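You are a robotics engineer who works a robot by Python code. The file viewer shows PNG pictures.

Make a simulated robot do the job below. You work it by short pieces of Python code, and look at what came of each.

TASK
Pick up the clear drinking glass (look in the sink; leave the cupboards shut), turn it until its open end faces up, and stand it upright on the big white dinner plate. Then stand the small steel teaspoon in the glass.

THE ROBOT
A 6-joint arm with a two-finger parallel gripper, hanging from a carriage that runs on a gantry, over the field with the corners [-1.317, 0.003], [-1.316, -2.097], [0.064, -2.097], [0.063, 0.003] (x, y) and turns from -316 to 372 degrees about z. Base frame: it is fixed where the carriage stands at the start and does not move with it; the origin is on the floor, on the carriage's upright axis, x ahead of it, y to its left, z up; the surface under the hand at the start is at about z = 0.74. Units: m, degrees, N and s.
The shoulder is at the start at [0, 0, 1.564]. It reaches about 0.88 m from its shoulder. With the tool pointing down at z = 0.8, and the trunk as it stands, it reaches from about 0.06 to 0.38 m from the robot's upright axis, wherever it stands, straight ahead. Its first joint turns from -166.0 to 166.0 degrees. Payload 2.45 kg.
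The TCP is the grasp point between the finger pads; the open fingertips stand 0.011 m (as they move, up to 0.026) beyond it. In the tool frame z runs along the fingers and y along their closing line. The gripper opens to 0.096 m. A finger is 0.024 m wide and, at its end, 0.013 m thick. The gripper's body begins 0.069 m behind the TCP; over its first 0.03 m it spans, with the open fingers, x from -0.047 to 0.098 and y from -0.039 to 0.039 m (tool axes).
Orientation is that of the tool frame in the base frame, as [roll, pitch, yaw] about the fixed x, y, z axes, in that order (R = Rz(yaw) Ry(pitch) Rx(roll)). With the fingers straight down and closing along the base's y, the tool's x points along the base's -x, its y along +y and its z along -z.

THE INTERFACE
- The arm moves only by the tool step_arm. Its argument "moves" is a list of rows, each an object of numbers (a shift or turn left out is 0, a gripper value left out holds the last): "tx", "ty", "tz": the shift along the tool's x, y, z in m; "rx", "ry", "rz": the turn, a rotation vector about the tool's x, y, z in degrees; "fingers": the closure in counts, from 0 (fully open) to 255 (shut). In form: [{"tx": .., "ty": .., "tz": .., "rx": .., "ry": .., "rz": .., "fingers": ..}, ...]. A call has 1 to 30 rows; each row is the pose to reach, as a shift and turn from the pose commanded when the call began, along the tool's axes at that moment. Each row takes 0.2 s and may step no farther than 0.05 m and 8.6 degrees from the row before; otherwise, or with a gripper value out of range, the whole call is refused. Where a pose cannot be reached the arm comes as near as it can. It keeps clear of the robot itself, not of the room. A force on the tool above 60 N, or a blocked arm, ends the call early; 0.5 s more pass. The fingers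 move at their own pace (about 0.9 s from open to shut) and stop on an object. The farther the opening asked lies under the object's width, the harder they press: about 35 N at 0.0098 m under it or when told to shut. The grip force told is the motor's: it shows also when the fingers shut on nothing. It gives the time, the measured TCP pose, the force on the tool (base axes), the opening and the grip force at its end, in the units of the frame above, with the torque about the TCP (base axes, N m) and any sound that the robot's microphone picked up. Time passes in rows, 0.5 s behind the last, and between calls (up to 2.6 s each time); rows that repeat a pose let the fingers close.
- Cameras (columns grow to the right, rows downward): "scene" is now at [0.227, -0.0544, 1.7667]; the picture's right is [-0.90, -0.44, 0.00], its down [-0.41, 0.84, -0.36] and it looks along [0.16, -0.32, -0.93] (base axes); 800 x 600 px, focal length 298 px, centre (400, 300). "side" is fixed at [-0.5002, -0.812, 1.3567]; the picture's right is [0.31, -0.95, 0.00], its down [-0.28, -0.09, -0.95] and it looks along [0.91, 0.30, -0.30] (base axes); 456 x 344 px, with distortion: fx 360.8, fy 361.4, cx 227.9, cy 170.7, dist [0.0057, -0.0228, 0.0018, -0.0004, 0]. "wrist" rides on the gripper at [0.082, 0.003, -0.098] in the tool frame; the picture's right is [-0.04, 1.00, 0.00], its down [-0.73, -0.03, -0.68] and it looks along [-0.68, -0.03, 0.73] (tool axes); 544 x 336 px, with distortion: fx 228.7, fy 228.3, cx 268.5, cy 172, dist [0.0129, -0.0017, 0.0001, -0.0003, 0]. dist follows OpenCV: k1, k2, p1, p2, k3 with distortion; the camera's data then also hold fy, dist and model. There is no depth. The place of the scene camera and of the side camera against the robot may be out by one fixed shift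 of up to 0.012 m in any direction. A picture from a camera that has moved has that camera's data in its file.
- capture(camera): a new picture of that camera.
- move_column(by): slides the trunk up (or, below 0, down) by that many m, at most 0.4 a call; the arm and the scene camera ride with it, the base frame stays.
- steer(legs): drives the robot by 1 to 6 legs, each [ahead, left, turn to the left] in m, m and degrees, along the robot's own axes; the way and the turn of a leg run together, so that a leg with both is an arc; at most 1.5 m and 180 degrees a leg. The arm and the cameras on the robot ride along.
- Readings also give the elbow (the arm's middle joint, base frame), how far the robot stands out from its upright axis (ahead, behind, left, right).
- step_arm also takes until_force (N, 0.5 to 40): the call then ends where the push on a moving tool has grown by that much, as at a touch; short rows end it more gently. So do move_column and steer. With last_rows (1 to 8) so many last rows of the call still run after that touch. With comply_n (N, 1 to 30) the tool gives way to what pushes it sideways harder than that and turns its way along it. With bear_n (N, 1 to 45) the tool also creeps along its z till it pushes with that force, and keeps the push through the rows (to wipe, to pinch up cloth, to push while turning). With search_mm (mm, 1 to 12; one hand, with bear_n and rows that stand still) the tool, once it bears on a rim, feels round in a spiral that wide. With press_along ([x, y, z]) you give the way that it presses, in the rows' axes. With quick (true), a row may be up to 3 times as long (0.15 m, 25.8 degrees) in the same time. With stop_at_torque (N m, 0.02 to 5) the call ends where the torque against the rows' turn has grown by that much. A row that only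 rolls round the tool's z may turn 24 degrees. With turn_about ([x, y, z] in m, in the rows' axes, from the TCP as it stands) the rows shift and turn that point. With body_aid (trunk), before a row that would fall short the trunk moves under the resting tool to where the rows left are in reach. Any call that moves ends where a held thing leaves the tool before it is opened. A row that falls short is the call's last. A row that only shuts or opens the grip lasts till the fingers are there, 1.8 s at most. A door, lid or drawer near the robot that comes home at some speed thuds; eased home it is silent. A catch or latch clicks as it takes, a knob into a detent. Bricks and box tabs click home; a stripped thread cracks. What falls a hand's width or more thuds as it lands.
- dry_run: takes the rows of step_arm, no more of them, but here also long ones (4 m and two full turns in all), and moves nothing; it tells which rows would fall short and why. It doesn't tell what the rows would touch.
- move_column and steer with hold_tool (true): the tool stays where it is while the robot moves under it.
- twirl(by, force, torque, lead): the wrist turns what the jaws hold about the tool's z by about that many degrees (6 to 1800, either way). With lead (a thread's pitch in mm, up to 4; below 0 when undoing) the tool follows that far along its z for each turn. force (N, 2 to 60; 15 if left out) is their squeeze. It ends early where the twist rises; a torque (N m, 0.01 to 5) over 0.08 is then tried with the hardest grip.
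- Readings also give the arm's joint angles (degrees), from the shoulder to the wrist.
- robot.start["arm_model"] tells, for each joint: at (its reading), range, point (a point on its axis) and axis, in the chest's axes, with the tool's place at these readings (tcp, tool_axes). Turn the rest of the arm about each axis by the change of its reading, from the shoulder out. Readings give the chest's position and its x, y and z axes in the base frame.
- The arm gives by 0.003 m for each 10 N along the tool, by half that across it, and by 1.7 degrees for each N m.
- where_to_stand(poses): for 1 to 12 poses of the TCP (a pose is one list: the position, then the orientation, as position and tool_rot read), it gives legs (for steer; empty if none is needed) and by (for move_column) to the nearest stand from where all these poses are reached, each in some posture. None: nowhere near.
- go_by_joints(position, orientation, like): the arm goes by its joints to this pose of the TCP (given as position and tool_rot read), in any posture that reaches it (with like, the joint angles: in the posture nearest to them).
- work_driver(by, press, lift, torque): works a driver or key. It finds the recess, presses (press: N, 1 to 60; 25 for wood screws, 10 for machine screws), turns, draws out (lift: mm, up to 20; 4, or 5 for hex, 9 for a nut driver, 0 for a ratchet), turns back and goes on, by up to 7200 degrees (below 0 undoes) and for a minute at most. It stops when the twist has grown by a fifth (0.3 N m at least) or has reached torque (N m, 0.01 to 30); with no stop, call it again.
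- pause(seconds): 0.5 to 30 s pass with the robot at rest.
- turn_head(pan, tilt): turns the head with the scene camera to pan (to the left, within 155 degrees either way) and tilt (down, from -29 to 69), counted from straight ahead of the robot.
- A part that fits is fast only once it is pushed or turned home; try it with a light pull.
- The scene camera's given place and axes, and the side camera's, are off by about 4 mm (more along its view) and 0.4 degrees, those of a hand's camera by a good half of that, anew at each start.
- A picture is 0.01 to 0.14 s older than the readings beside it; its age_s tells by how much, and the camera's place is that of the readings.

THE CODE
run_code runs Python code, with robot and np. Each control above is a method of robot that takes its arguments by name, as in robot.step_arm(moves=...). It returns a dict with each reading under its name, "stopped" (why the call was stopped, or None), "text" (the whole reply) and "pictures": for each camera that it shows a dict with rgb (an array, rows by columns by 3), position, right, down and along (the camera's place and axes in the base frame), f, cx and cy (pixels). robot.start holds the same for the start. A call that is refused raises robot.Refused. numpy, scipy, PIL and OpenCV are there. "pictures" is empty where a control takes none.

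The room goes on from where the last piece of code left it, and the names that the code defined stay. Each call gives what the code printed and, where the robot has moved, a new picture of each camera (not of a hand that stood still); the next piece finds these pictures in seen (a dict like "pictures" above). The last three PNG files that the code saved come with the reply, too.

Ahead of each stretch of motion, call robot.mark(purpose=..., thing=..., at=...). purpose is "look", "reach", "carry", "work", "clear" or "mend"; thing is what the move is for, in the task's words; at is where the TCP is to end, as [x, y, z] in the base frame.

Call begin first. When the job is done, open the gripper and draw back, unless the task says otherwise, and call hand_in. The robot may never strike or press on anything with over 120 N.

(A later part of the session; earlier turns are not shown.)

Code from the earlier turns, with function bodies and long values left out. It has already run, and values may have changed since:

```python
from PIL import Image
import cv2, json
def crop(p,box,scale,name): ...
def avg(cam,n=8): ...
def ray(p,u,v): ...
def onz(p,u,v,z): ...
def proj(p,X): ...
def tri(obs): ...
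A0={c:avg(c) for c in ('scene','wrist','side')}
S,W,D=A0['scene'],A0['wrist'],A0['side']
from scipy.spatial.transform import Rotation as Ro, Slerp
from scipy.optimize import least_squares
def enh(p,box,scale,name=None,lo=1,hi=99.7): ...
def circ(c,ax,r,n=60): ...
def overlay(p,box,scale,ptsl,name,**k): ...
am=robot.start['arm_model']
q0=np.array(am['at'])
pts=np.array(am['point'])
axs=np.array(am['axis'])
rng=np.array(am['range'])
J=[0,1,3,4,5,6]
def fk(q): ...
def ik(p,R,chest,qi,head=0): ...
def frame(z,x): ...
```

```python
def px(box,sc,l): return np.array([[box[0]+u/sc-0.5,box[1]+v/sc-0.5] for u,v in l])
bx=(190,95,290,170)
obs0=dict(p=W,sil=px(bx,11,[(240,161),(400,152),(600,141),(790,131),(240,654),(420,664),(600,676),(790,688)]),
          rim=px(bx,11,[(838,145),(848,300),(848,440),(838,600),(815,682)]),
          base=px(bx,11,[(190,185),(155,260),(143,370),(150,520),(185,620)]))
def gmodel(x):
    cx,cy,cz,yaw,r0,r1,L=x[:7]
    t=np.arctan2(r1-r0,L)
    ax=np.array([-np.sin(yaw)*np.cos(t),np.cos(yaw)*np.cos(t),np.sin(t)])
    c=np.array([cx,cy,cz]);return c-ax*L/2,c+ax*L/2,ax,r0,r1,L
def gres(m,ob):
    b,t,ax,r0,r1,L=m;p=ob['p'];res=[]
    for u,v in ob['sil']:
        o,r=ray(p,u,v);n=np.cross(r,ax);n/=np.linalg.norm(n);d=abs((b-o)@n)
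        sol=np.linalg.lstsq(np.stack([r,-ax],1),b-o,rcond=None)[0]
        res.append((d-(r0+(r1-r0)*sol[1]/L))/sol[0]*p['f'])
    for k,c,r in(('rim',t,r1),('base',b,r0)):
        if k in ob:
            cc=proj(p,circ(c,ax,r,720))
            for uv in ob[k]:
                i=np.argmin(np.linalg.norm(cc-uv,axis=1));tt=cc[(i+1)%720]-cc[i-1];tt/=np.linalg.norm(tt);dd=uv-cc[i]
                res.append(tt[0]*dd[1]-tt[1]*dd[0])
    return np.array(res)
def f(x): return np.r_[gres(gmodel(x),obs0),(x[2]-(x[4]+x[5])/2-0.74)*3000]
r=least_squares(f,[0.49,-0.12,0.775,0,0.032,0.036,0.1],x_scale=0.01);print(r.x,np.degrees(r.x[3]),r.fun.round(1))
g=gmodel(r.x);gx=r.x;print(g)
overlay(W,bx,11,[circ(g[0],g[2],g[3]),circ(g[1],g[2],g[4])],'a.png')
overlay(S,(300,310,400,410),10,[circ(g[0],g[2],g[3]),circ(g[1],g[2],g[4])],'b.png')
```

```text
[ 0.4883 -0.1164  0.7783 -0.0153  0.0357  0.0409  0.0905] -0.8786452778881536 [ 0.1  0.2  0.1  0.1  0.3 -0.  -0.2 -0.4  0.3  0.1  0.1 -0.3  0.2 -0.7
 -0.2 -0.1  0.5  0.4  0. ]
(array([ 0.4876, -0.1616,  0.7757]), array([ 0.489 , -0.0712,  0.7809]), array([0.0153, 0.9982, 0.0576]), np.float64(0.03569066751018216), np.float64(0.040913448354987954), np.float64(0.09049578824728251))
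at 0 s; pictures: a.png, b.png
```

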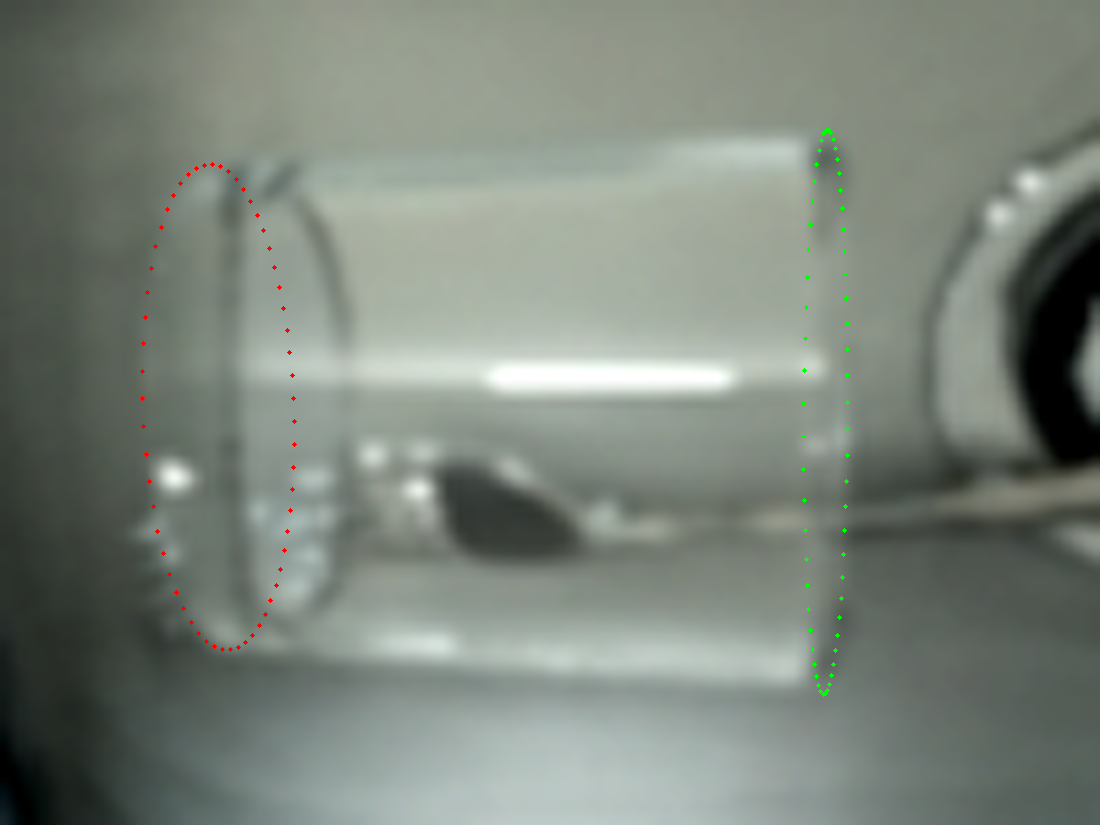

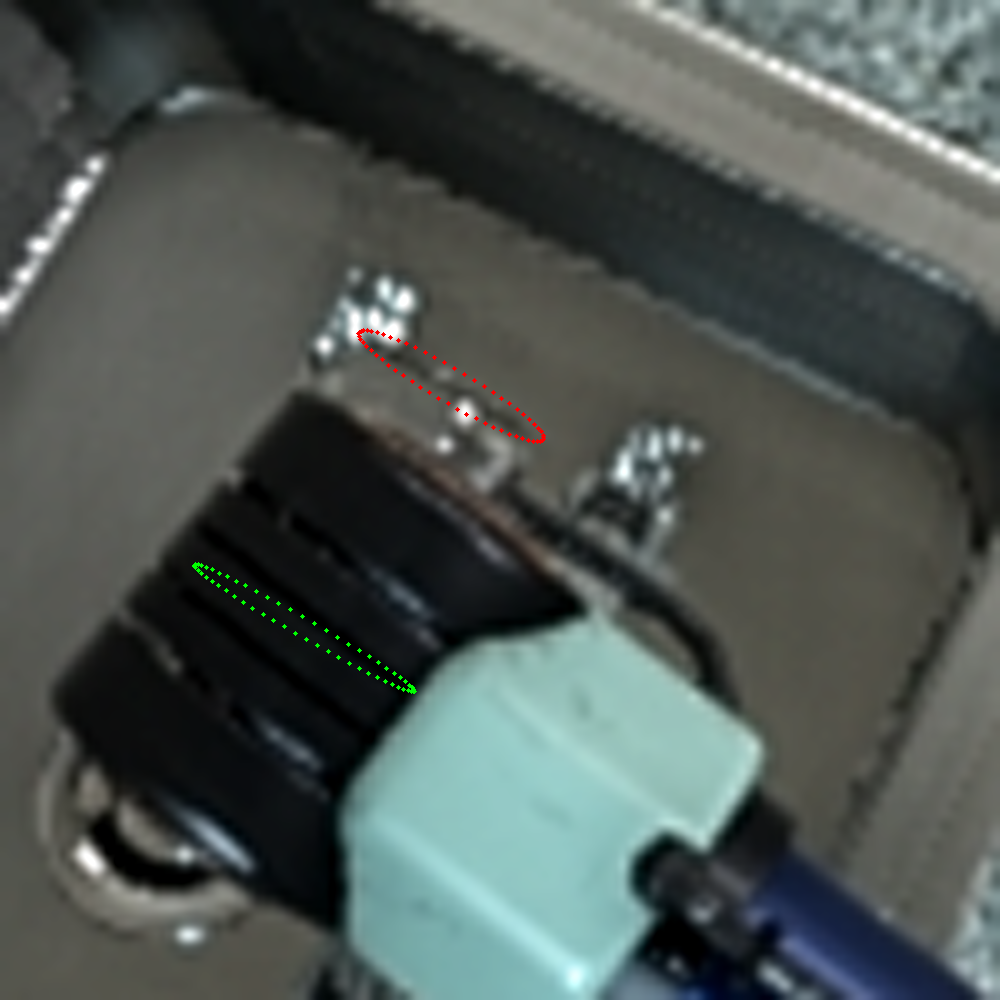

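```python
last=robot.start
def Rof(r): return Ro.from_euler('xyz',r['tool_rot'],degrees=True).as_matrix()
def show(r):
    global last
    last=r
    print({k:r.get(k) for k in ('stopped','time','position','tool_rot','wrist_force','ft_torque','gripper_width','gripper_force','joint angles','elbow','chest position','robot x, y, heading')})
    for l in r['text'].splitlines():
        if l.split(':')[0] not in robot.start: print('  >>',l)
def grasp_frame(ax,a):
    ax=np.array(ax);n=np.array([0,0,1.])-ax*ax[2];n/=np.linalg.norm(n);a=np.radians(a)
    return frame(-(np.sin(a)*ax+np.cos(a)*n),ax)
def bez(P,s):
    P=[np.array(p,float) for p in P]
    while len(P)>1: P=[P[i]*(1-s)+P[i+1]*s for i in range(len(P)-1)]
    return P[0]
def ease(s): return 0.5*s+0.5*(3*s*s-2*s**3)
def path(P,R0,R1,n,r0=0,r1=1):
    sl=Slerp([0,1],Ro.from_matrix([R0,R1]));out=[]
    for i in range(1,n+1):
        s=i/n; out.append((bez(P,ease(s)),sl(ease(float(np.clip((s-r0)/(r1-r0),0,1)))).as_matrix()))
    return out
def rows(poses,p0=None,R0=None,fing=None):
    p0=np.array(last['position']) if p0 is None else p0;R0=Rof(last) if R0 is None else R0
    out=[];pp,Rp=p0,R0;ms=0;mr=0
    for i,(p,R) in enumerate(poses):
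        t=R0.T@(p-p0);rv=Ro.from_matrix(R0.T@R).as_rotvec(degrees=True)
        d=dict(tx=t[0],ty=t[1],tz=t[2],rx=rv[0],ry=rv[1],rz=rv[2]);d={k:round(float(v),5) for k,v in d.items()}
        if fing is not None:
            fv=fing[i] if hasattr(fing,'__len__') else fing
            if fv is not None: d['fingers']=int(fv)
        out.append(d);ms=max(ms,np.linalg.norm(p-pp));mr=max(mr,np.degrees(Ro.from_matrix(Rp.T@R).magnitude()));pp,Rp=p,R
    print('rows',len(out),'max step',round(ms,4),round(mr,2))
    return out
def check(poses,chest=None,q=None,every=3):
    chest=np.array(last['chest position'] if chest is None else chest);q=last['joint angles'] if q is None else q
    for i,(p,R) in enumerate(poses):
        q,e,P=ik(p,R,chest,q)
        if i%every==0 or i==len(poses)-1 or e>1e-3: print(i,p.round(3),q.round(0),'err',round(e,4),'elb',P[3].round(3),'j5',P[4].round(3),'wr',P[5].round(3))
    return q
A=28
Rg=grasp_frame(g[2],A);pg=gx[:3]+0.002*g[2]
ch=[0,0,1.393]
p1=np.array([0.41,-0.085,1.04])
pa=path([last['position'],p1],Rof(last),Rg,15)
q=check(pa)
print('grasp');q=check([(pg,Rg)],ch,q)
ar=np.radians(A)
Rp=frame([0,np.cos(ar),-np.sin(ar)],[0,0,1])
print('lift');q=check(path([pg,pg+[0,0,0.1],[0.38,-0.11,0.9],[0.40,-0.06,1.06],[0.42,0.05,1.07]],Rg,Rp,25,0.4,1),ch,q)
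print('place');q=check([(np.array([0.296,-0.686,1.07]),Rp),(np.array([0.296,-0.686,0.965]),Rp)],[-0.15,-0.8,1.393],q,1)
b=np.radians(30);Rs=frame([np.sin(b),0,-np.cos(b)],[-1,0,0])
print('spoon');q=check([(np.array([0.22,-0.93,1.0]),Rs),(np.array([0.225,-0.93,0.935]),Rs)],[-0.15,-0.8,1.393],q,1)
print(robot.dry_run(moves=rows(pa))['text'])
```

```text
0 [ 0.368 -0.061  1.001] [  9.   4.   0.  94.  -1. -98.  -6.] err 0.0 elb [ 0.063 -0.01   1.213] j5 [ 0.163 -0.026  1.191] wr [ 0.365 -0.059  1.222]
3 [ 0.376 -0.066  1.008] [  7.   4.   0.  96.  -4. -96.  12.] err 0.0 elb [ 0.06  -0.007  1.212] j5 [ 0.161 -0.021  1.193] wr [ 0.363 -0.047  1.229]
6 [ 0.386 -0.072  1.018] [  5.   4.   0.  97. -11. -95.  35.] err 0.0 elb [ 0.063 -0.005  1.213] j5 [ 0.165 -0.013  1.195] wr [ 0.367 -0.029  1.235]
9 [ 0.397 -0.078  1.028] [  2.   6.   0.  95. -18. -96.  59.] err 0.0 elb [ 0.076 -0.002  1.215] j5 [ 0.179 -0.004  1.198] wr [ 0.382 -0.01   1.238]
12 [ 0.406 -0.083  1.036] [ -0.  10.   0.  91. -23. -99.  79.] err 0.0 elb [0.095 0.001 1.22 ] j5 [0.198 0.002 1.202] wr [0.401 0.003 1.24 ]
14 [ 0.41  -0.085  1.04 ] [  -1.   11.    0.   89.  -25. -100.   87.] err 0.0 elb [0.106 0.002 1.223] j5 [0.208 0.004 1.205] wr [0.411 0.008 1.241]
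grasp
0 [ 0.488 -0.114  0.778] [  3.  31.   0.  42. -26. -73.  96.] err 0.0 elb [ 0.211 -0.009  1.107] j5 [ 0.293 -0.013  1.043] wr [ 0.49  -0.022  0.98 ]
lift
0 [ 0.488 -0.114  0.787] [  3.  29.   0.  45. -26. -76.  95.] err 0.0 elb [ 0.206 -0.009  1.103] j5 [ 0.29  -0.013  1.042] wr [ 0.489 -0.022  0.988]
3 [ 0.481 -0.114  0.819] [  3.  25.   0.  59. -25. -84.  91.] err 0.0 elb [ 0.184 -0.008  1.089] j5 [ 0.277 -0.012  1.042] wr [ 0.483 -0.021  1.021]
6 [ 0.463 -0.111  0.856] [  2.  21.   0.  73. -25. -93.  87.] err 0.0 elb [ 0.159 -0.006  1.075] j5 [ 0.259 -0.01   1.045] wr [ 0.465 -0.018  1.058]
9 [ 0.439 -0.102  0.898] [   1.   17.    0.   87.  -25. -102.   84.] err 0.0 elb [ 0.137 -0.003  1.065] j5 [ 0.24  -0.005  1.052] wr [ 0.441 -0.01   1.1  ]
12 [ 0.418 -0.085  0.946] [   6.   16.    0.  100.  -13. -115.   80.] err 0.0 elb [ 0.131 -0.013  1.063] j5 [ 0.234 -0.023  1.072] wr [ 0.419 -0.041  1.163]
13 [ 0.414 -0.077  0.962] [   8.   15.    0.  104.   -6. -115.   80.] err 0.0139 elb [ 0.124 -0.017  1.06 ] j5 [ 0.226 -0.03   1.075] wr [ 0.406 -0.054  1.174]
14 [ 0.41  -0.068  0.979] [  10.   14.    0.  107.    1. -115.   81.] err 0.028 elb [ 0.117 -0.02   1.058] j5 [ 0.218 -0.038  1.076] wr [ 0.392 -0.069  1.183]
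15 [ 0.408 -0.058  0.995] [  12.   13.    0.  110.   10. -115.   83.] err 0.0399 elb [ 0.112 -0.025  1.056] j5 [ 0.211 -0.047  1.078] wr [ 0.381 -0.084  1.189]
16 [ 0.407 -0.047  1.01 ] [  15.   13.    0.  111.   19. -115.   87.] err 0.0486 elb [ 0.11  -0.029  1.056] j5 [ 0.207 -0.055  1.079] wr [ 0.374 -0.1    1.194]
17 [ 0.407 -0.035  1.024] [  17.   13.    0.  111.   29. -115.   90.] err 0.0533 elb [ 0.11  -0.034  1.056] j5 [ 0.207 -0.064  1.08 ] wr [ 0.371 -0.114  1.195]
18 [ 0.408 -0.022  1.036] [  19.   14.    0.  110.   38. -115.   94.] err 0.0538 elb [ 0.113 -0.038  1.058] j5 [ 0.209 -0.071  1.081] wr [ 0.372 -0.126  1.195]
19 [ 0.409 -0.009  1.047] [  20.   15.    0.  108.   46. -115.   98.] err 0.0505 elb [ 0.117 -0.042  1.06 ] j5 [ 0.213 -0.077  1.081] wr [ 0.377 -0.136  1.193]
20 [0.412 0.004 1.055] [  20.   16.    0.  106.   54. -115.  101.] err 0.0442 elb [ 0.122 -0.045  1.062] j5 [ 0.218 -0.08   1.082] wr [ 0.383 -0.142  1.19 ]
21 [0.414 0.017 1.062] [  20.   17.    0.  104.   60. -115.  103.] err 0.036 elb [ 0.127 -0.047  1.064] j5 [ 0.223 -0.083  1.081] wr [ 0.391 -0.145  1.185]
22 [0.416 0.029 1.066] [  20.   17.    0.  101.   64. -115.  105.] err 0.027 elb [ 0.132 -0.048  1.066] j5 [ 0.228 -0.083  1.081] wr [ 0.399 -0.146  1.18 ]
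23 [0.418 0.04  1.069] [  20.   18.    0.   99.   68. -115.  106.] err 0.0183 elb [ 0.136 -0.048  1.068] j5 [ 0.233 -0.083  1.079] wr [ 0.406 -0.145  1.174]
24 [0.42 0.05 1.07] [  19.   19.    0.   97.   71. -115.  106.] err 0.0108 elb [ 0.139 -0.048  1.069] j5 [ 0.237 -0.082  1.078] wr [ 0.413 -0.143  1.168]
place
0 [ 0.296 -0.686  1.07 ] [  10.   21.    0.   94.   68. -110.  109.] err 0.0 elb [ 0.01  -0.829  1.077] j5 [ 0.112 -0.848  1.085] wr [ 0.296 -0.882  1.174]
1 [ 0.296 -0.686  0.965] [  10.   19.    0.   78.   63. -102.   91.] err 0.0 elb [-0.005 -0.826  1.069] j5 [ 0.094 -0.845  1.044] wr [ 0.296 -0.882  1.069]
spoon
0 [ 0.22 -0.93  1.  ] [ 27.  -2.   0. 129.  13. -99. -21.] err 0.0 elb [-0.127 -0.811  1.038] j5 [-0.038 -0.856  1.067] wr [ 0.109 -0.93   1.192]
1 [ 0.225 -0.93   0.935] [ 26.  -6.   0. 120.  13. -87. -24.] err 0.0 elb [-0.148 -0.801  1.037] j5 [-0.055 -0.846  1.043] wr [ 0.114 -0.93   1.127]
rows 15 max step 0.0054 7.78
every row is in reach
at 0 s; pictures: scene, wrist, side
```

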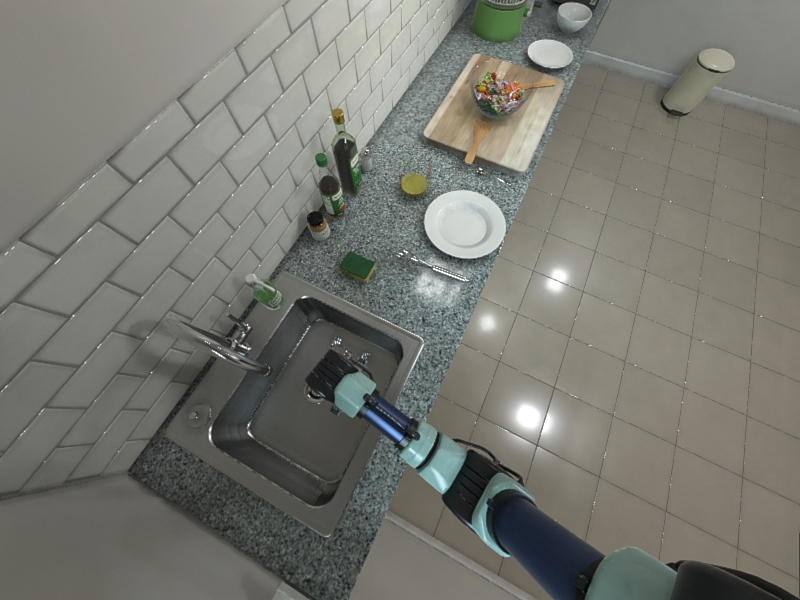

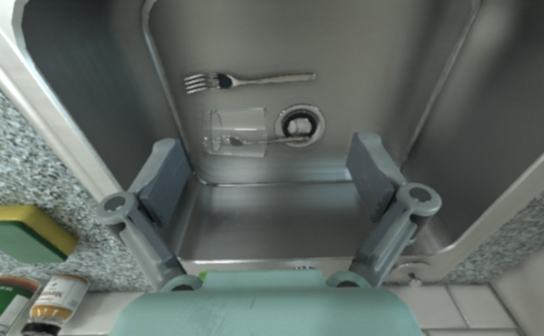

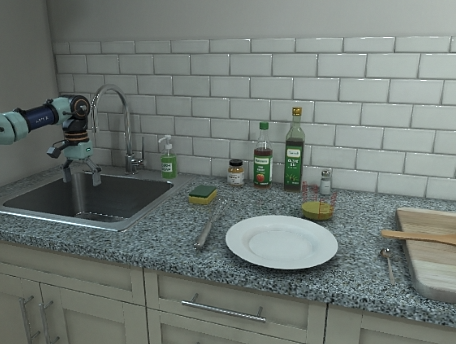

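```python
p1=np.array([0.405,-0.04,1.02])
robot.mark(purpose='reach',thing='clear drinking glass',at=pg.round(4).tolist())
r=robot.step_arm(moves=rows(path([last['position'],p1],Rof(last),Rg,15)));show(r)
A1={c:avg(c,6) for c in ('scene','wrist','side')}
if not r['stopped']:
    r=robot.move_column(by=-0.17);show(r)
A2={c:avg(c,6) for c in ('scene','wrist','side')}
gl=[circ(g[0],g[2],g[3]),circ(g[1],g[2],g[4])]
overlay(A2['wrist'],(0,0,544,336),2.5,gl,'a.png')
overlay(A2['scene'],(290,310,400,420),9,gl,'b.png')
crop(A2['side'],(0,70,230,250),5,'c.png')
```

```text
rows 15 max step 0.004 7.78
{'stopped': None, 'time': 3.5, 'position': [0.4057, -0.0398, 1.02], 'tool_rot': [179.9, 25.1, 89.2], 'wrist_force': [-0.3, -0.1, 0.0], 'ft_torque': [0.0, 0.01, -0.04], 'gripper_width': 0.096, 'gripper_force': 0.0, 'joint angles': [-7.6, 11.1, 0.0, 85.3, -25.2, -99.2, 94.9], 'elbow': [0.1039, 0.0133, 1.2237], 'chest position': [0.0011, 0.0002, 1.5632], 'robot x, y, heading': [-0.0006, -0.0026, 0.1]}
  >> joints allow a turn about the tool's z of: [70.0, -260.0]
{'stopped': None, 'time': 6.1, 'position': [0.405, -0.0408, 0.8525], 'tool_rot': [179.9, 25.1, 89.3], 'wrist_force': [0.6, 0.2, -1.0], 'ft_torque': [0.03, 0.02, -0.03], 'gripper_width': 0.096, 'gripper_force': 0.0, 'joint angles': [-7.5, 11.0, 0.0, 85.6, -25.2, -99.4, 94.7], 'elbow': [0.1026, 0.0112, 1.0546], 'chest position': [-0.0004, -0.0006, 1.3937], 'robot x, y, heading': [-0.0006, -0.0026, 0.1]}
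at 6 s; pictures: scene, wrist, side, a.png, b.png, c.png
```

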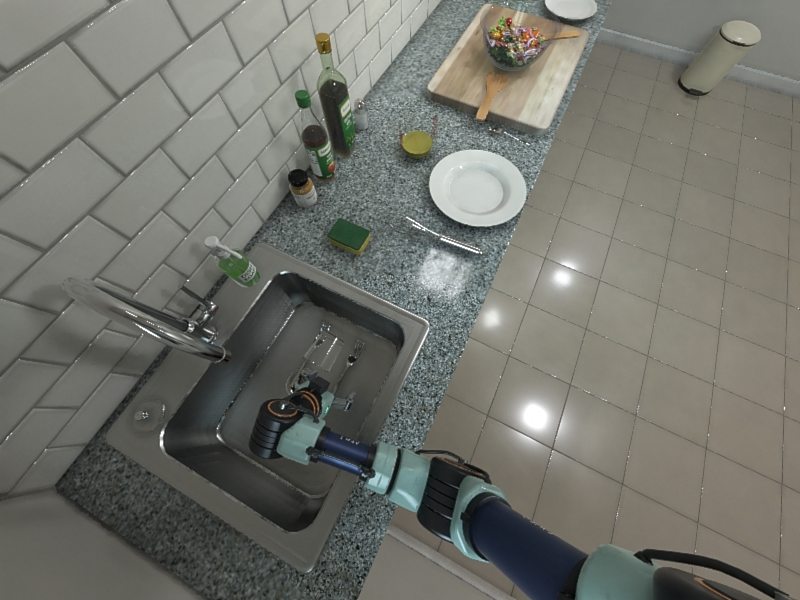

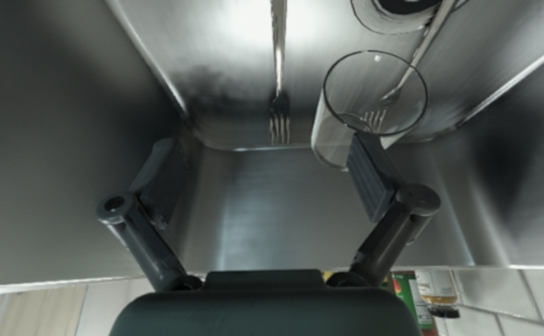

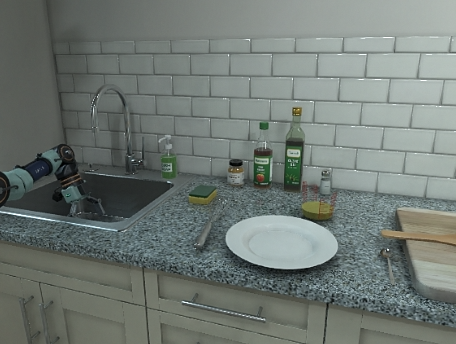

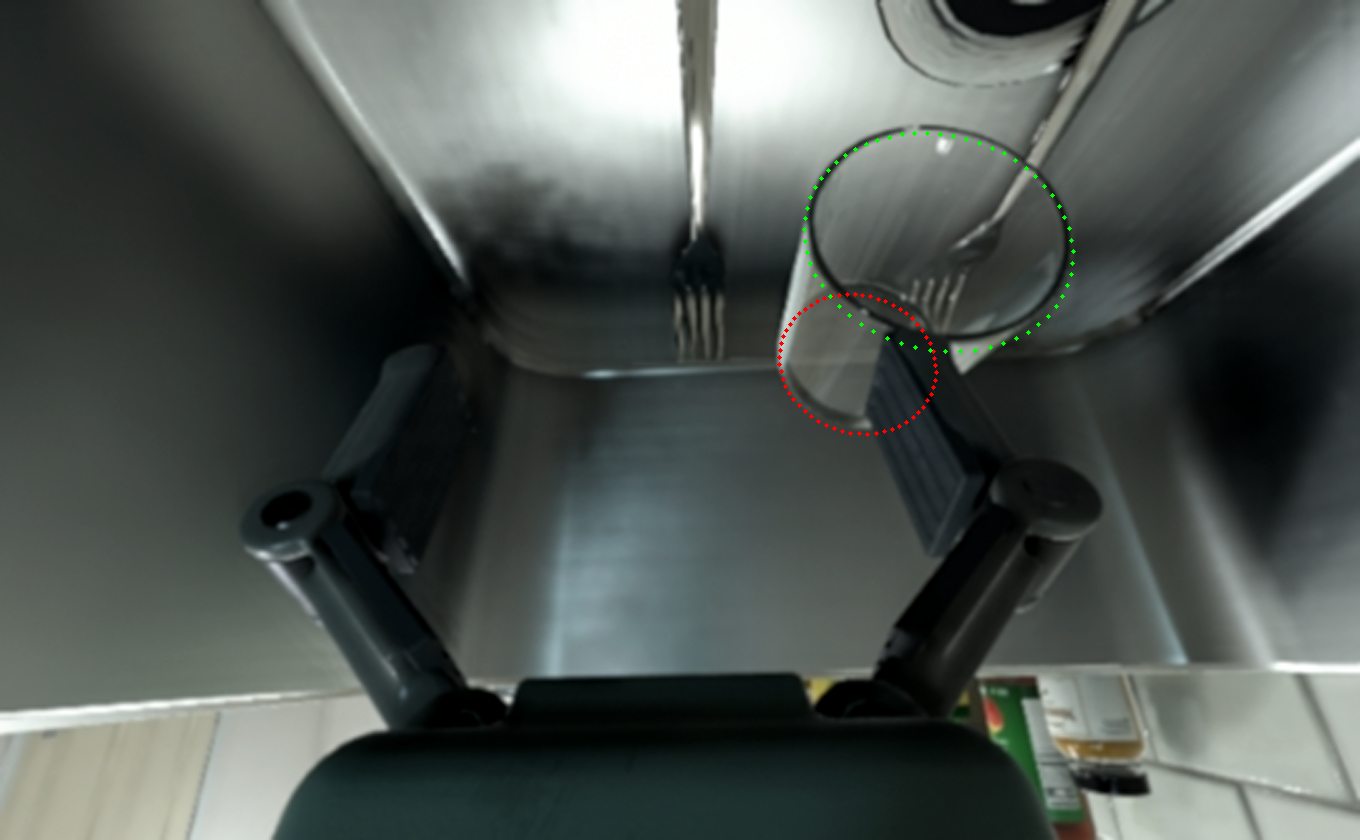

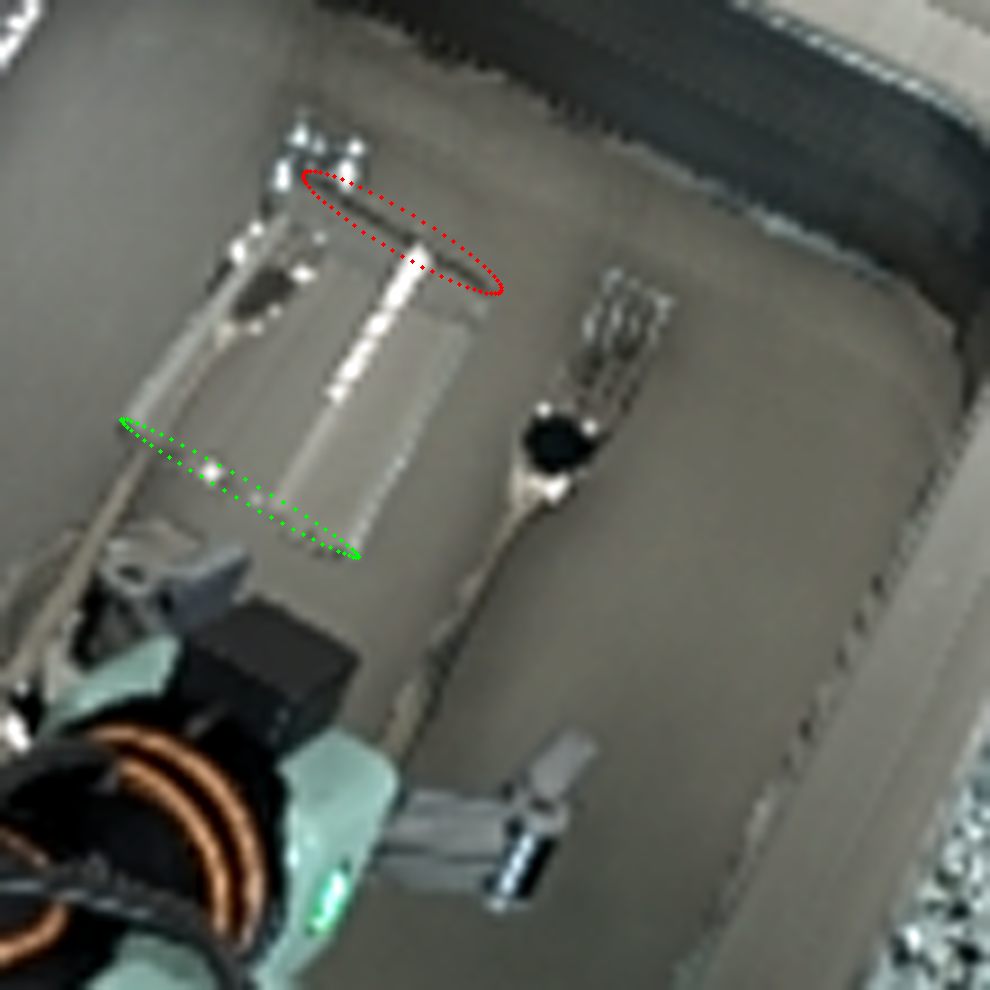

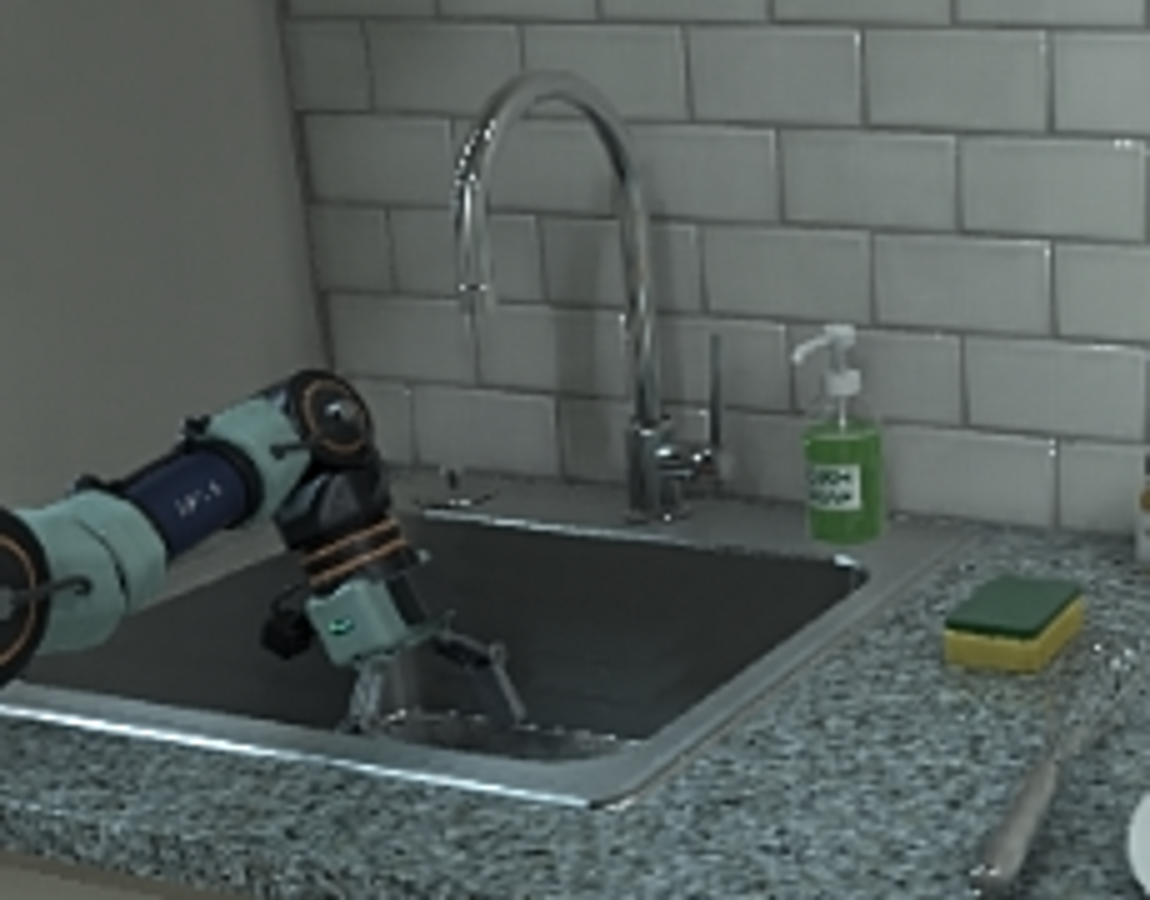

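```python
bx2=(295,35,445,185)
enh(A2['wrist'],bx2,7,'a.png')
overlay(A1['wrist'],(220,0,400,130),7,gl,'b.png')
print(A2['wrist']['position'],A2['scene']['position'])
print('faucet tip',tri([(S,267,370),(D,475/5,70+312/5),(A2['scene'],226,354)]))
```

```text
[0.4109 0.0762 0.9049] [ 0.227  -0.0544  1.5969]
faucet tip (array([ 0.5176, -0.0081,  1.1176]), [0.0052, 0.0096, 0.0053])
at 6 s; pictures: a.png, b.png
```

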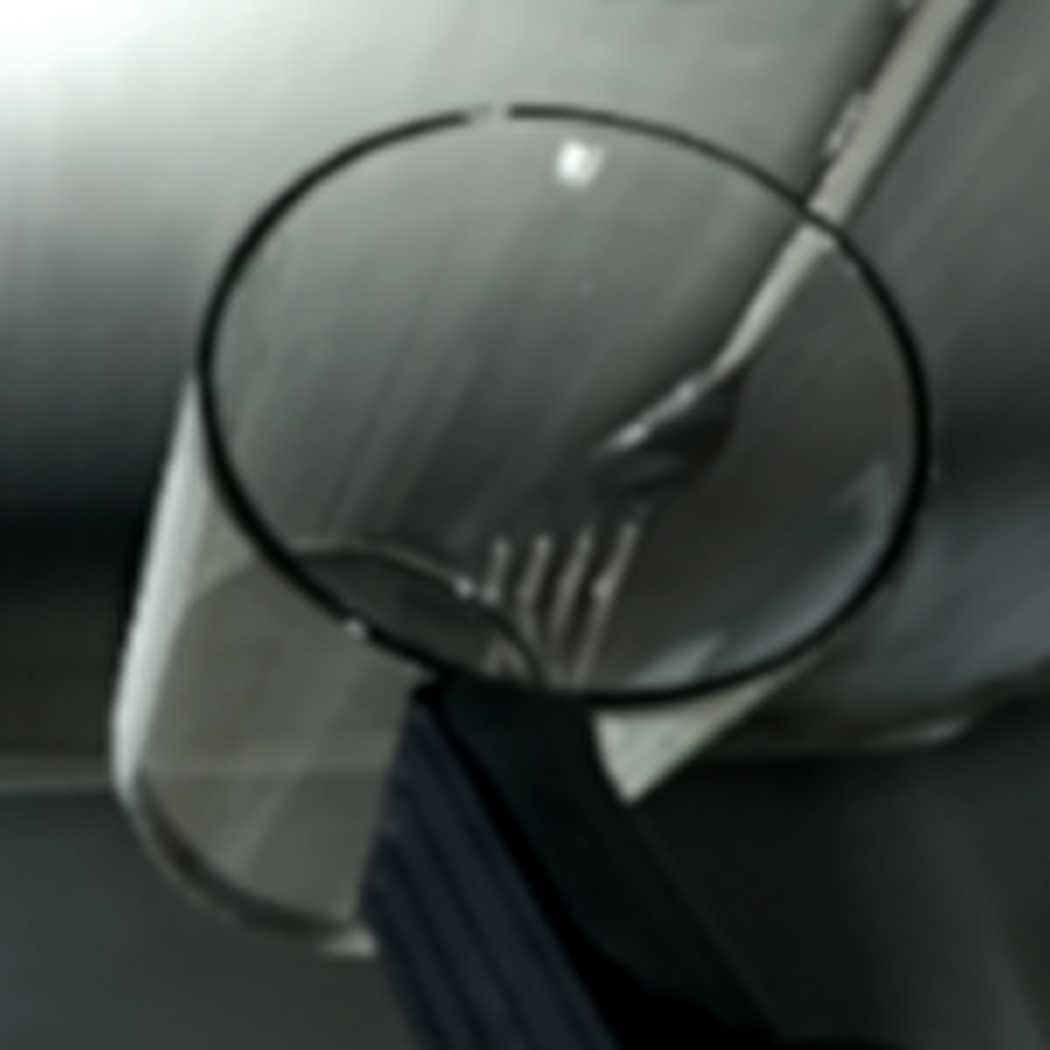

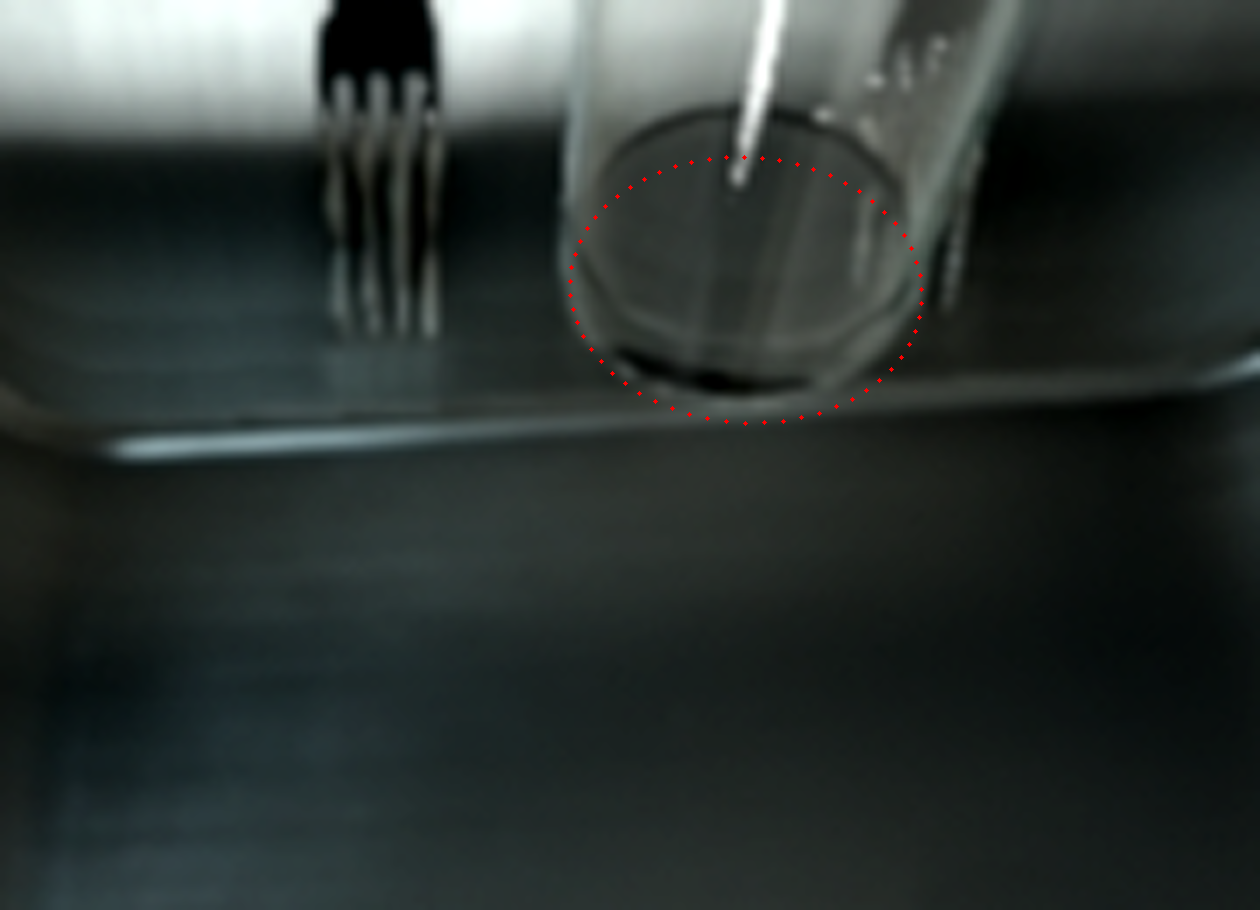

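```python
obs2=dict(p=A2['wrist'],sil=px(bx2,7,[(184,385),(150,530),(115,690),(640,802),(760,705)]),
  rim=px(bx2,7,[(540,103),(400,124),(285,195),(215,300),(196,380),(215,490),(285,585),(390,655),(640,708),(760,680),(865,612),(922,520),(932,420),(890,290),(780,180),(660,122)]),
  base=px(bx2,7,[(111,750),(135,830),(185,893),(270,943),(350,956)]))
b1=(220,0,400,130)
obs1=dict(p=A1['wrist'],sil=px(b1,7,[(575,20),(567,130),(560,240),(1022,20),(975,135),(925,255)]),
  base=px(b1,7,[(570,315),(630,385),(740,412),(850,378),(900,315)]))
def f(x): return np.concatenate([gres(gmodel(x),o) for o in (obs0,obs1,obs2)])
r=least_squares(f,gx,x_scale=0.01);print(r.x,np.degrees(r.x[3]),r.fun.round(1))
g=gmodel(r.x);gx=r.x;print(g, 'floor',gx[2]-(gx[4]+gx[5])/2)
gl=[circ(g[0],g[2],g[3]),circ(g[1],g[2],g[4])]
overlay(A2['wrist'],bx2,7,gl,'a.png')
# check the hand camera against the fingers
R=Rof(last);p=np.array(last['position'])
Rs0=Rof(robot.start);ps0=np.array(robot.start['position'])
tips=np.array([[sx*0.012,sy*0.048,z] for sx in(-1,1) for sy in(-1,1) for z in (0.011,0,-0.01,-0.026)])
overlay(W,(80,110,460,300),3.5,[tips@Rs0.T+ps0],'b.png')
```

```text
[ 0.4877 -0.1159  0.7759 -0.0332  0.0353  0.0406  0.0922] -1.9027847953663726 [-0.9 -0.7 -0.5 -0.3  1.9  1.4  1.1  0.7 -0.3 -0.6 -0.4 -0.6  1.1 -1.2
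 -0.1  0.2  0.9  1.1  0.7  0.9  0.9 -1.8 -1.5 -1.1  0.3  0.4 -0.4 -1.1
 -1.   0.2  0.6  0.7  1.3  0.6  0.6 -0.1 -1.3 -1.4 -0.3  1.   0.8 -0.
 -0.4 -0.7 -0.6 -0.5 -0.4  0.6  0.9  1.  -0.  -0.4 -0.4 -0.1  0.1]
(array([ 0.4862, -0.1619,  0.7733]), array([ 0.4893, -0.0699,  0.7786]), array([0.0331, 0.9978, 0.0572]), np.float64(0.03531554874878945), np.float64(0.04060348297325576), np.float64(0.09223067766704426)) floor 0.7379744826268357
at 6 s; pictures: a.png, b.png
```

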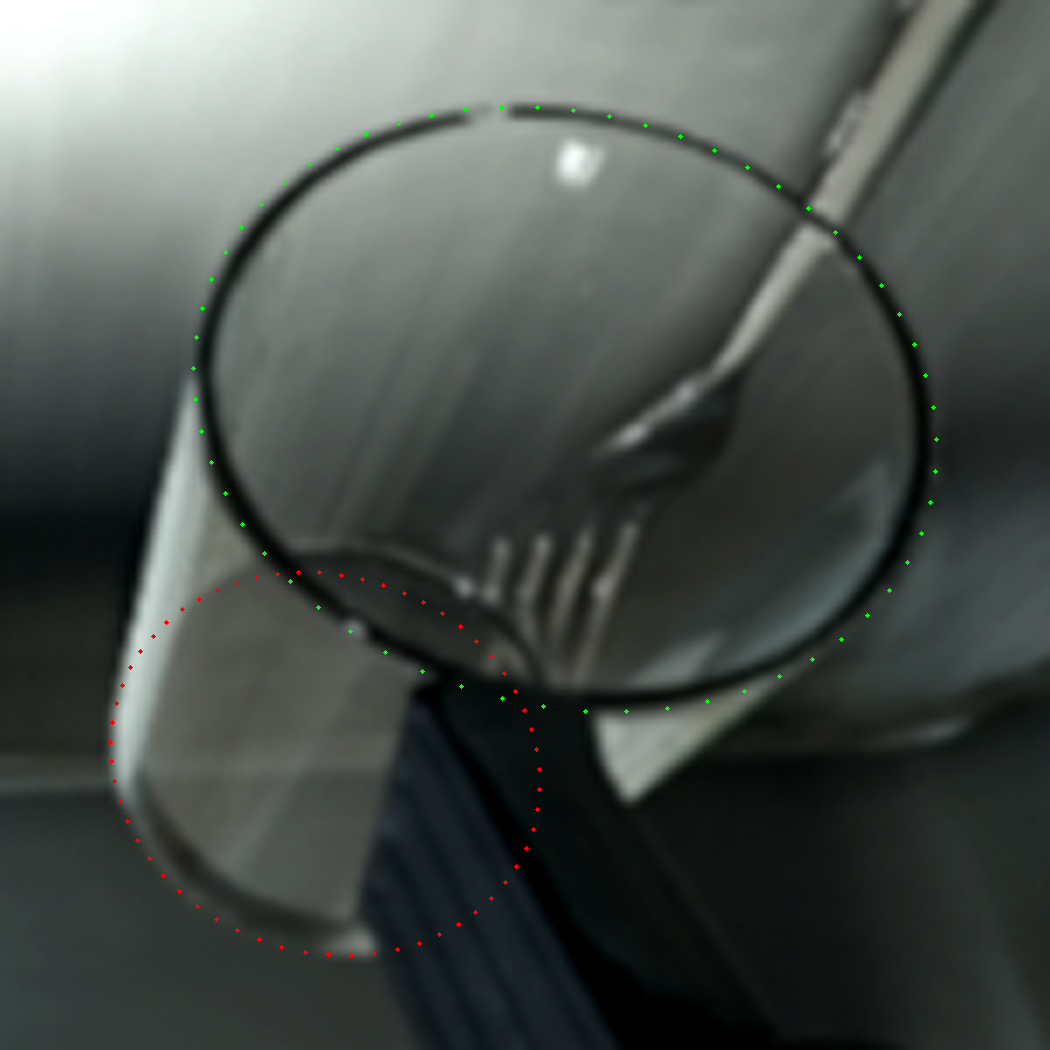

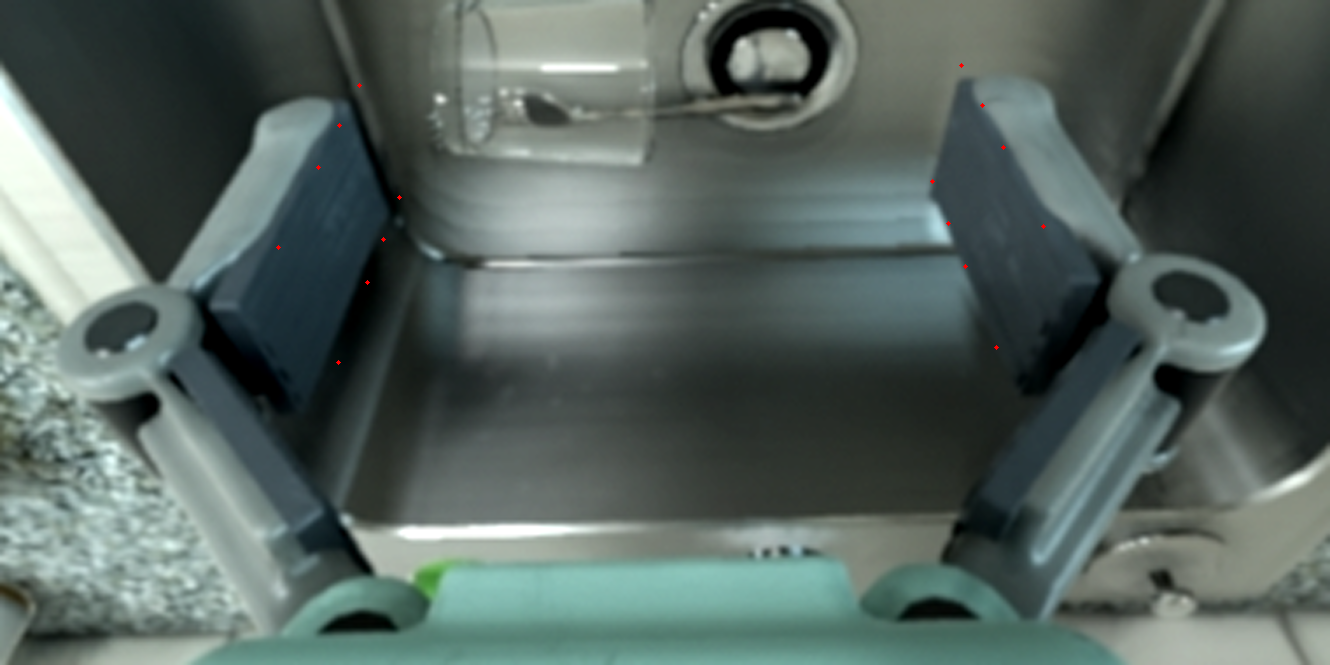

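```python
Rg=grasp_frame(g[2],A);pg=gx[:3].copy()
robot.mark(purpose='reach',thing='clear drinking glass',at=pg.round(4).tolist())
pre=np.array([0.4897,-0.058,0.822])
pa=path([last['position'],[0.46,-0.04,0.845],[0.4903,-0.04,0.836],pre],Rof(last),Rg,8)
r=robot.step_arm(moves=rows(pa));show(r)
A3={c:avg(c,6) for c in ('scene','wrist')}
bx3=(180,50,360,220)
overlay(A3['wrist'],bx3,6,gl,'a.png')
```

```text
rows 8 max step 0.0179 0.2
{'stopped': None, 'time': 8.2, 'position': [0.4891, -0.0589, 0.8203], 'tool_rot': [179.9, 24.6, 87.9], 'wrist_force': [0.0, 0.2, -0.3], 'ft_torque': [-0.06, -0.02, -0.02], 'gripper_width': 0.096, 'gripper_force': 0.1, 'joint angles': [-4.0, 27.8, 0.0, 54.8, -24.5, -85.6, 98.6], 'elbow': [0.1997, 0.0142, 1.0984], 'chest position': [-0.0004, -0.0005, 1.3937], 'robot x, y, heading': [-0.0006, -0.0026, 0.1]}
  >> joints allow a turn about the tool's z of: [70.0, -270.0]
at 8 s; pictures: scene, wrist, side, a.png
```

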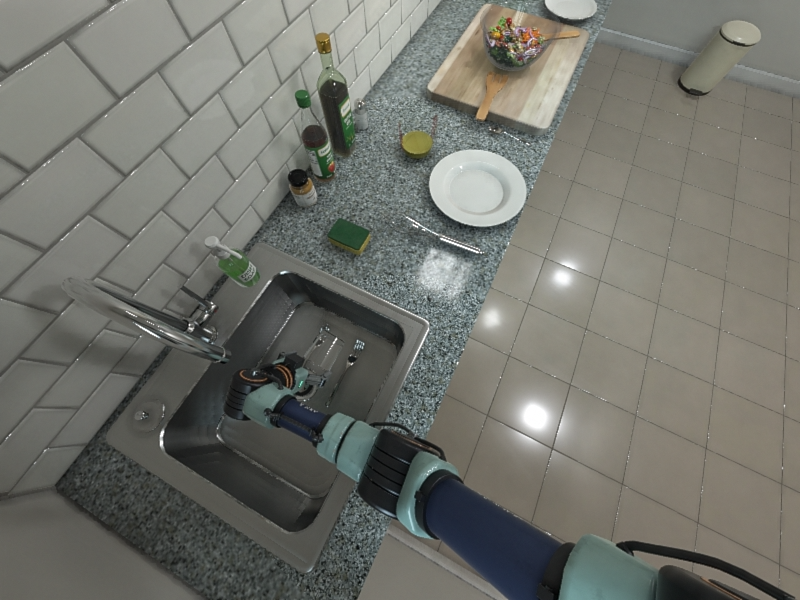

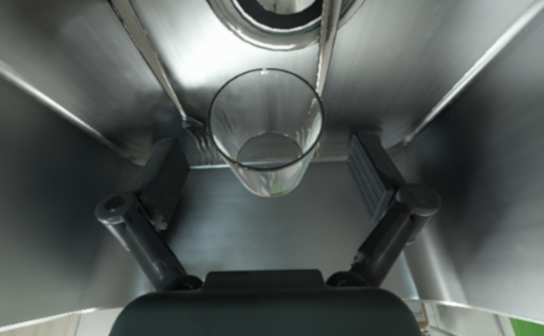

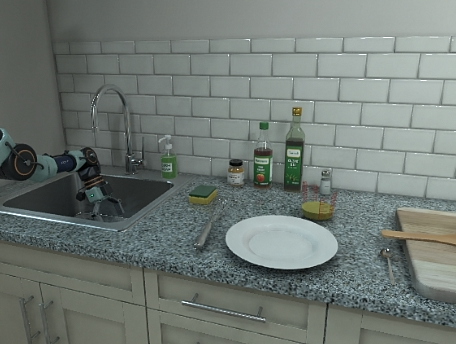

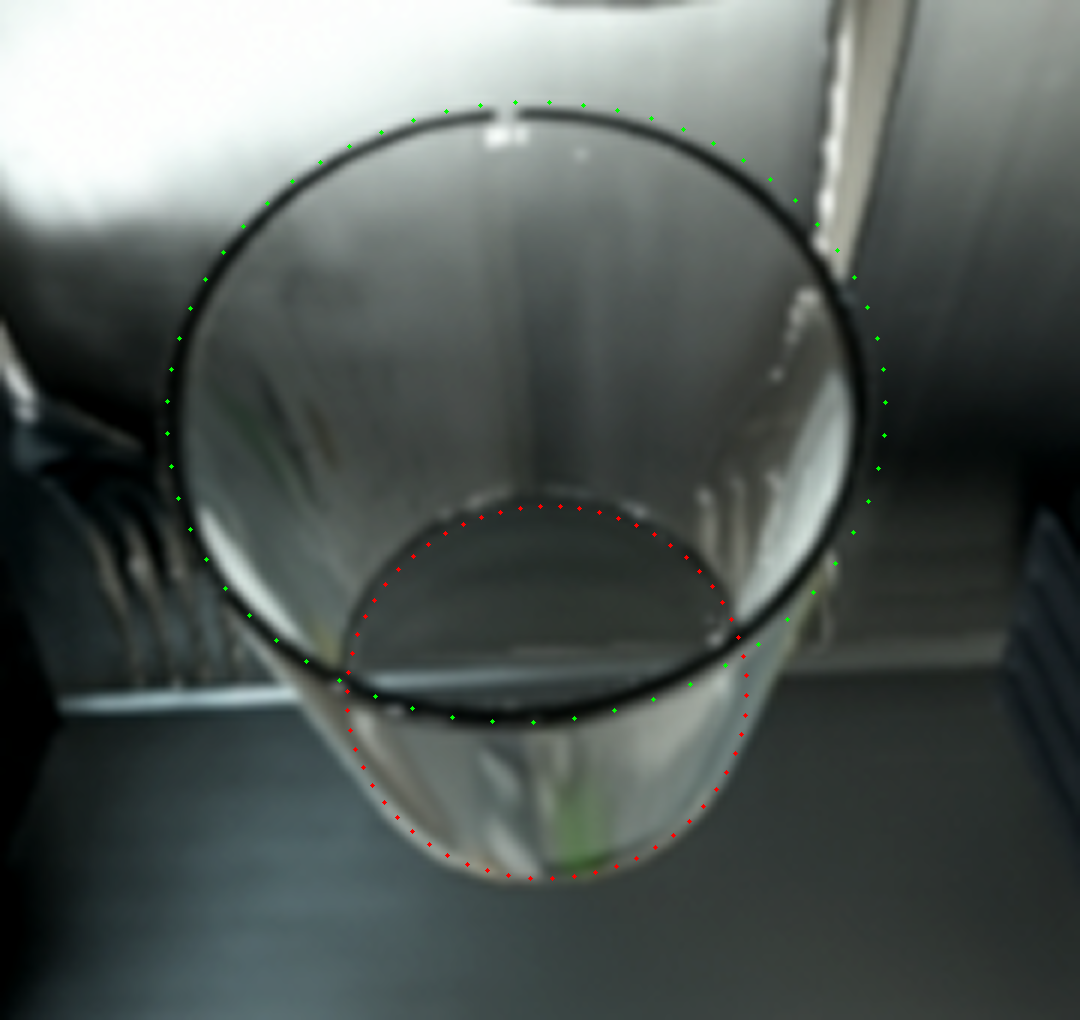

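```python
pg=gx[:3]+0.002*g[2]+[0,0,0.001]
robot.mark(purpose='reach',thing='clear drinking glass',at=pg.round(4).tolist())
pa=path([last['position'],pg],Rof(last),Rg,7)
r=robot.step_arm(moves=rows(pa));show(r)
if not r['stopped'] and np.linalg.norm(r['wrist_force'])<3:
    r=robot.step_arm(moves=[dict(fingers=90)]);show(r)
```

```text
rows 7 max step 0.0125 0.04
{'stopped': None, 'time': 10.1, 'position': [0.4878, -0.1121, 0.7767], 'tool_rot': [179.9, 24.6, 87.9], 'wrist_force': [0.4, 1.5, 0.2], 'ft_torque': [0.01, -0.02, 0.0], 'gripper_width': 0.096, 'gripper_force': 0.0, 'joint angles': [2.4, 31.3, 0.0, 40.0, -25.7, -72.8, 97.8], 'elbow': [0.2162, -0.007, 1.1113], 'chest position': [-0.0004, -0.0006, 1.3937], 'robot x, y, heading': [-0.0006, -0.0026, 0.1]}
  >> joints allow a turn about the tool's z of: [70.0, -270.0]
{'stopped': None, 'time': 10.8, 'position': [0.4877, -0.112, 0.7768], 'tool_rot': [179.9, 24.6, 87.9], 'wrist_force': [-0.7, -0.5, 0.2], 'ft_torque': [-0.01, 0.0, -0.02], 'gripper_width': 0.0743, 'gripper_force': 34.7, 'joint angles': [2.4, 31.3, 0.0, 40.0, -25.8, -72.8, 97.8], 'elbow': [0.2162, -0.007, 1.1113], 'chest position': [-0.0004, -0.0006, 1.3937], 'robot x, y, heading': [-0.0006, -0.0026, 0.1]}
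  >> mean force: [-0.35, 0.17, 0.33]
  >> joints allow a turn about the tool's z of: [70.0, -270.0]
at 11 s; pictures: scene, wrist, side
```

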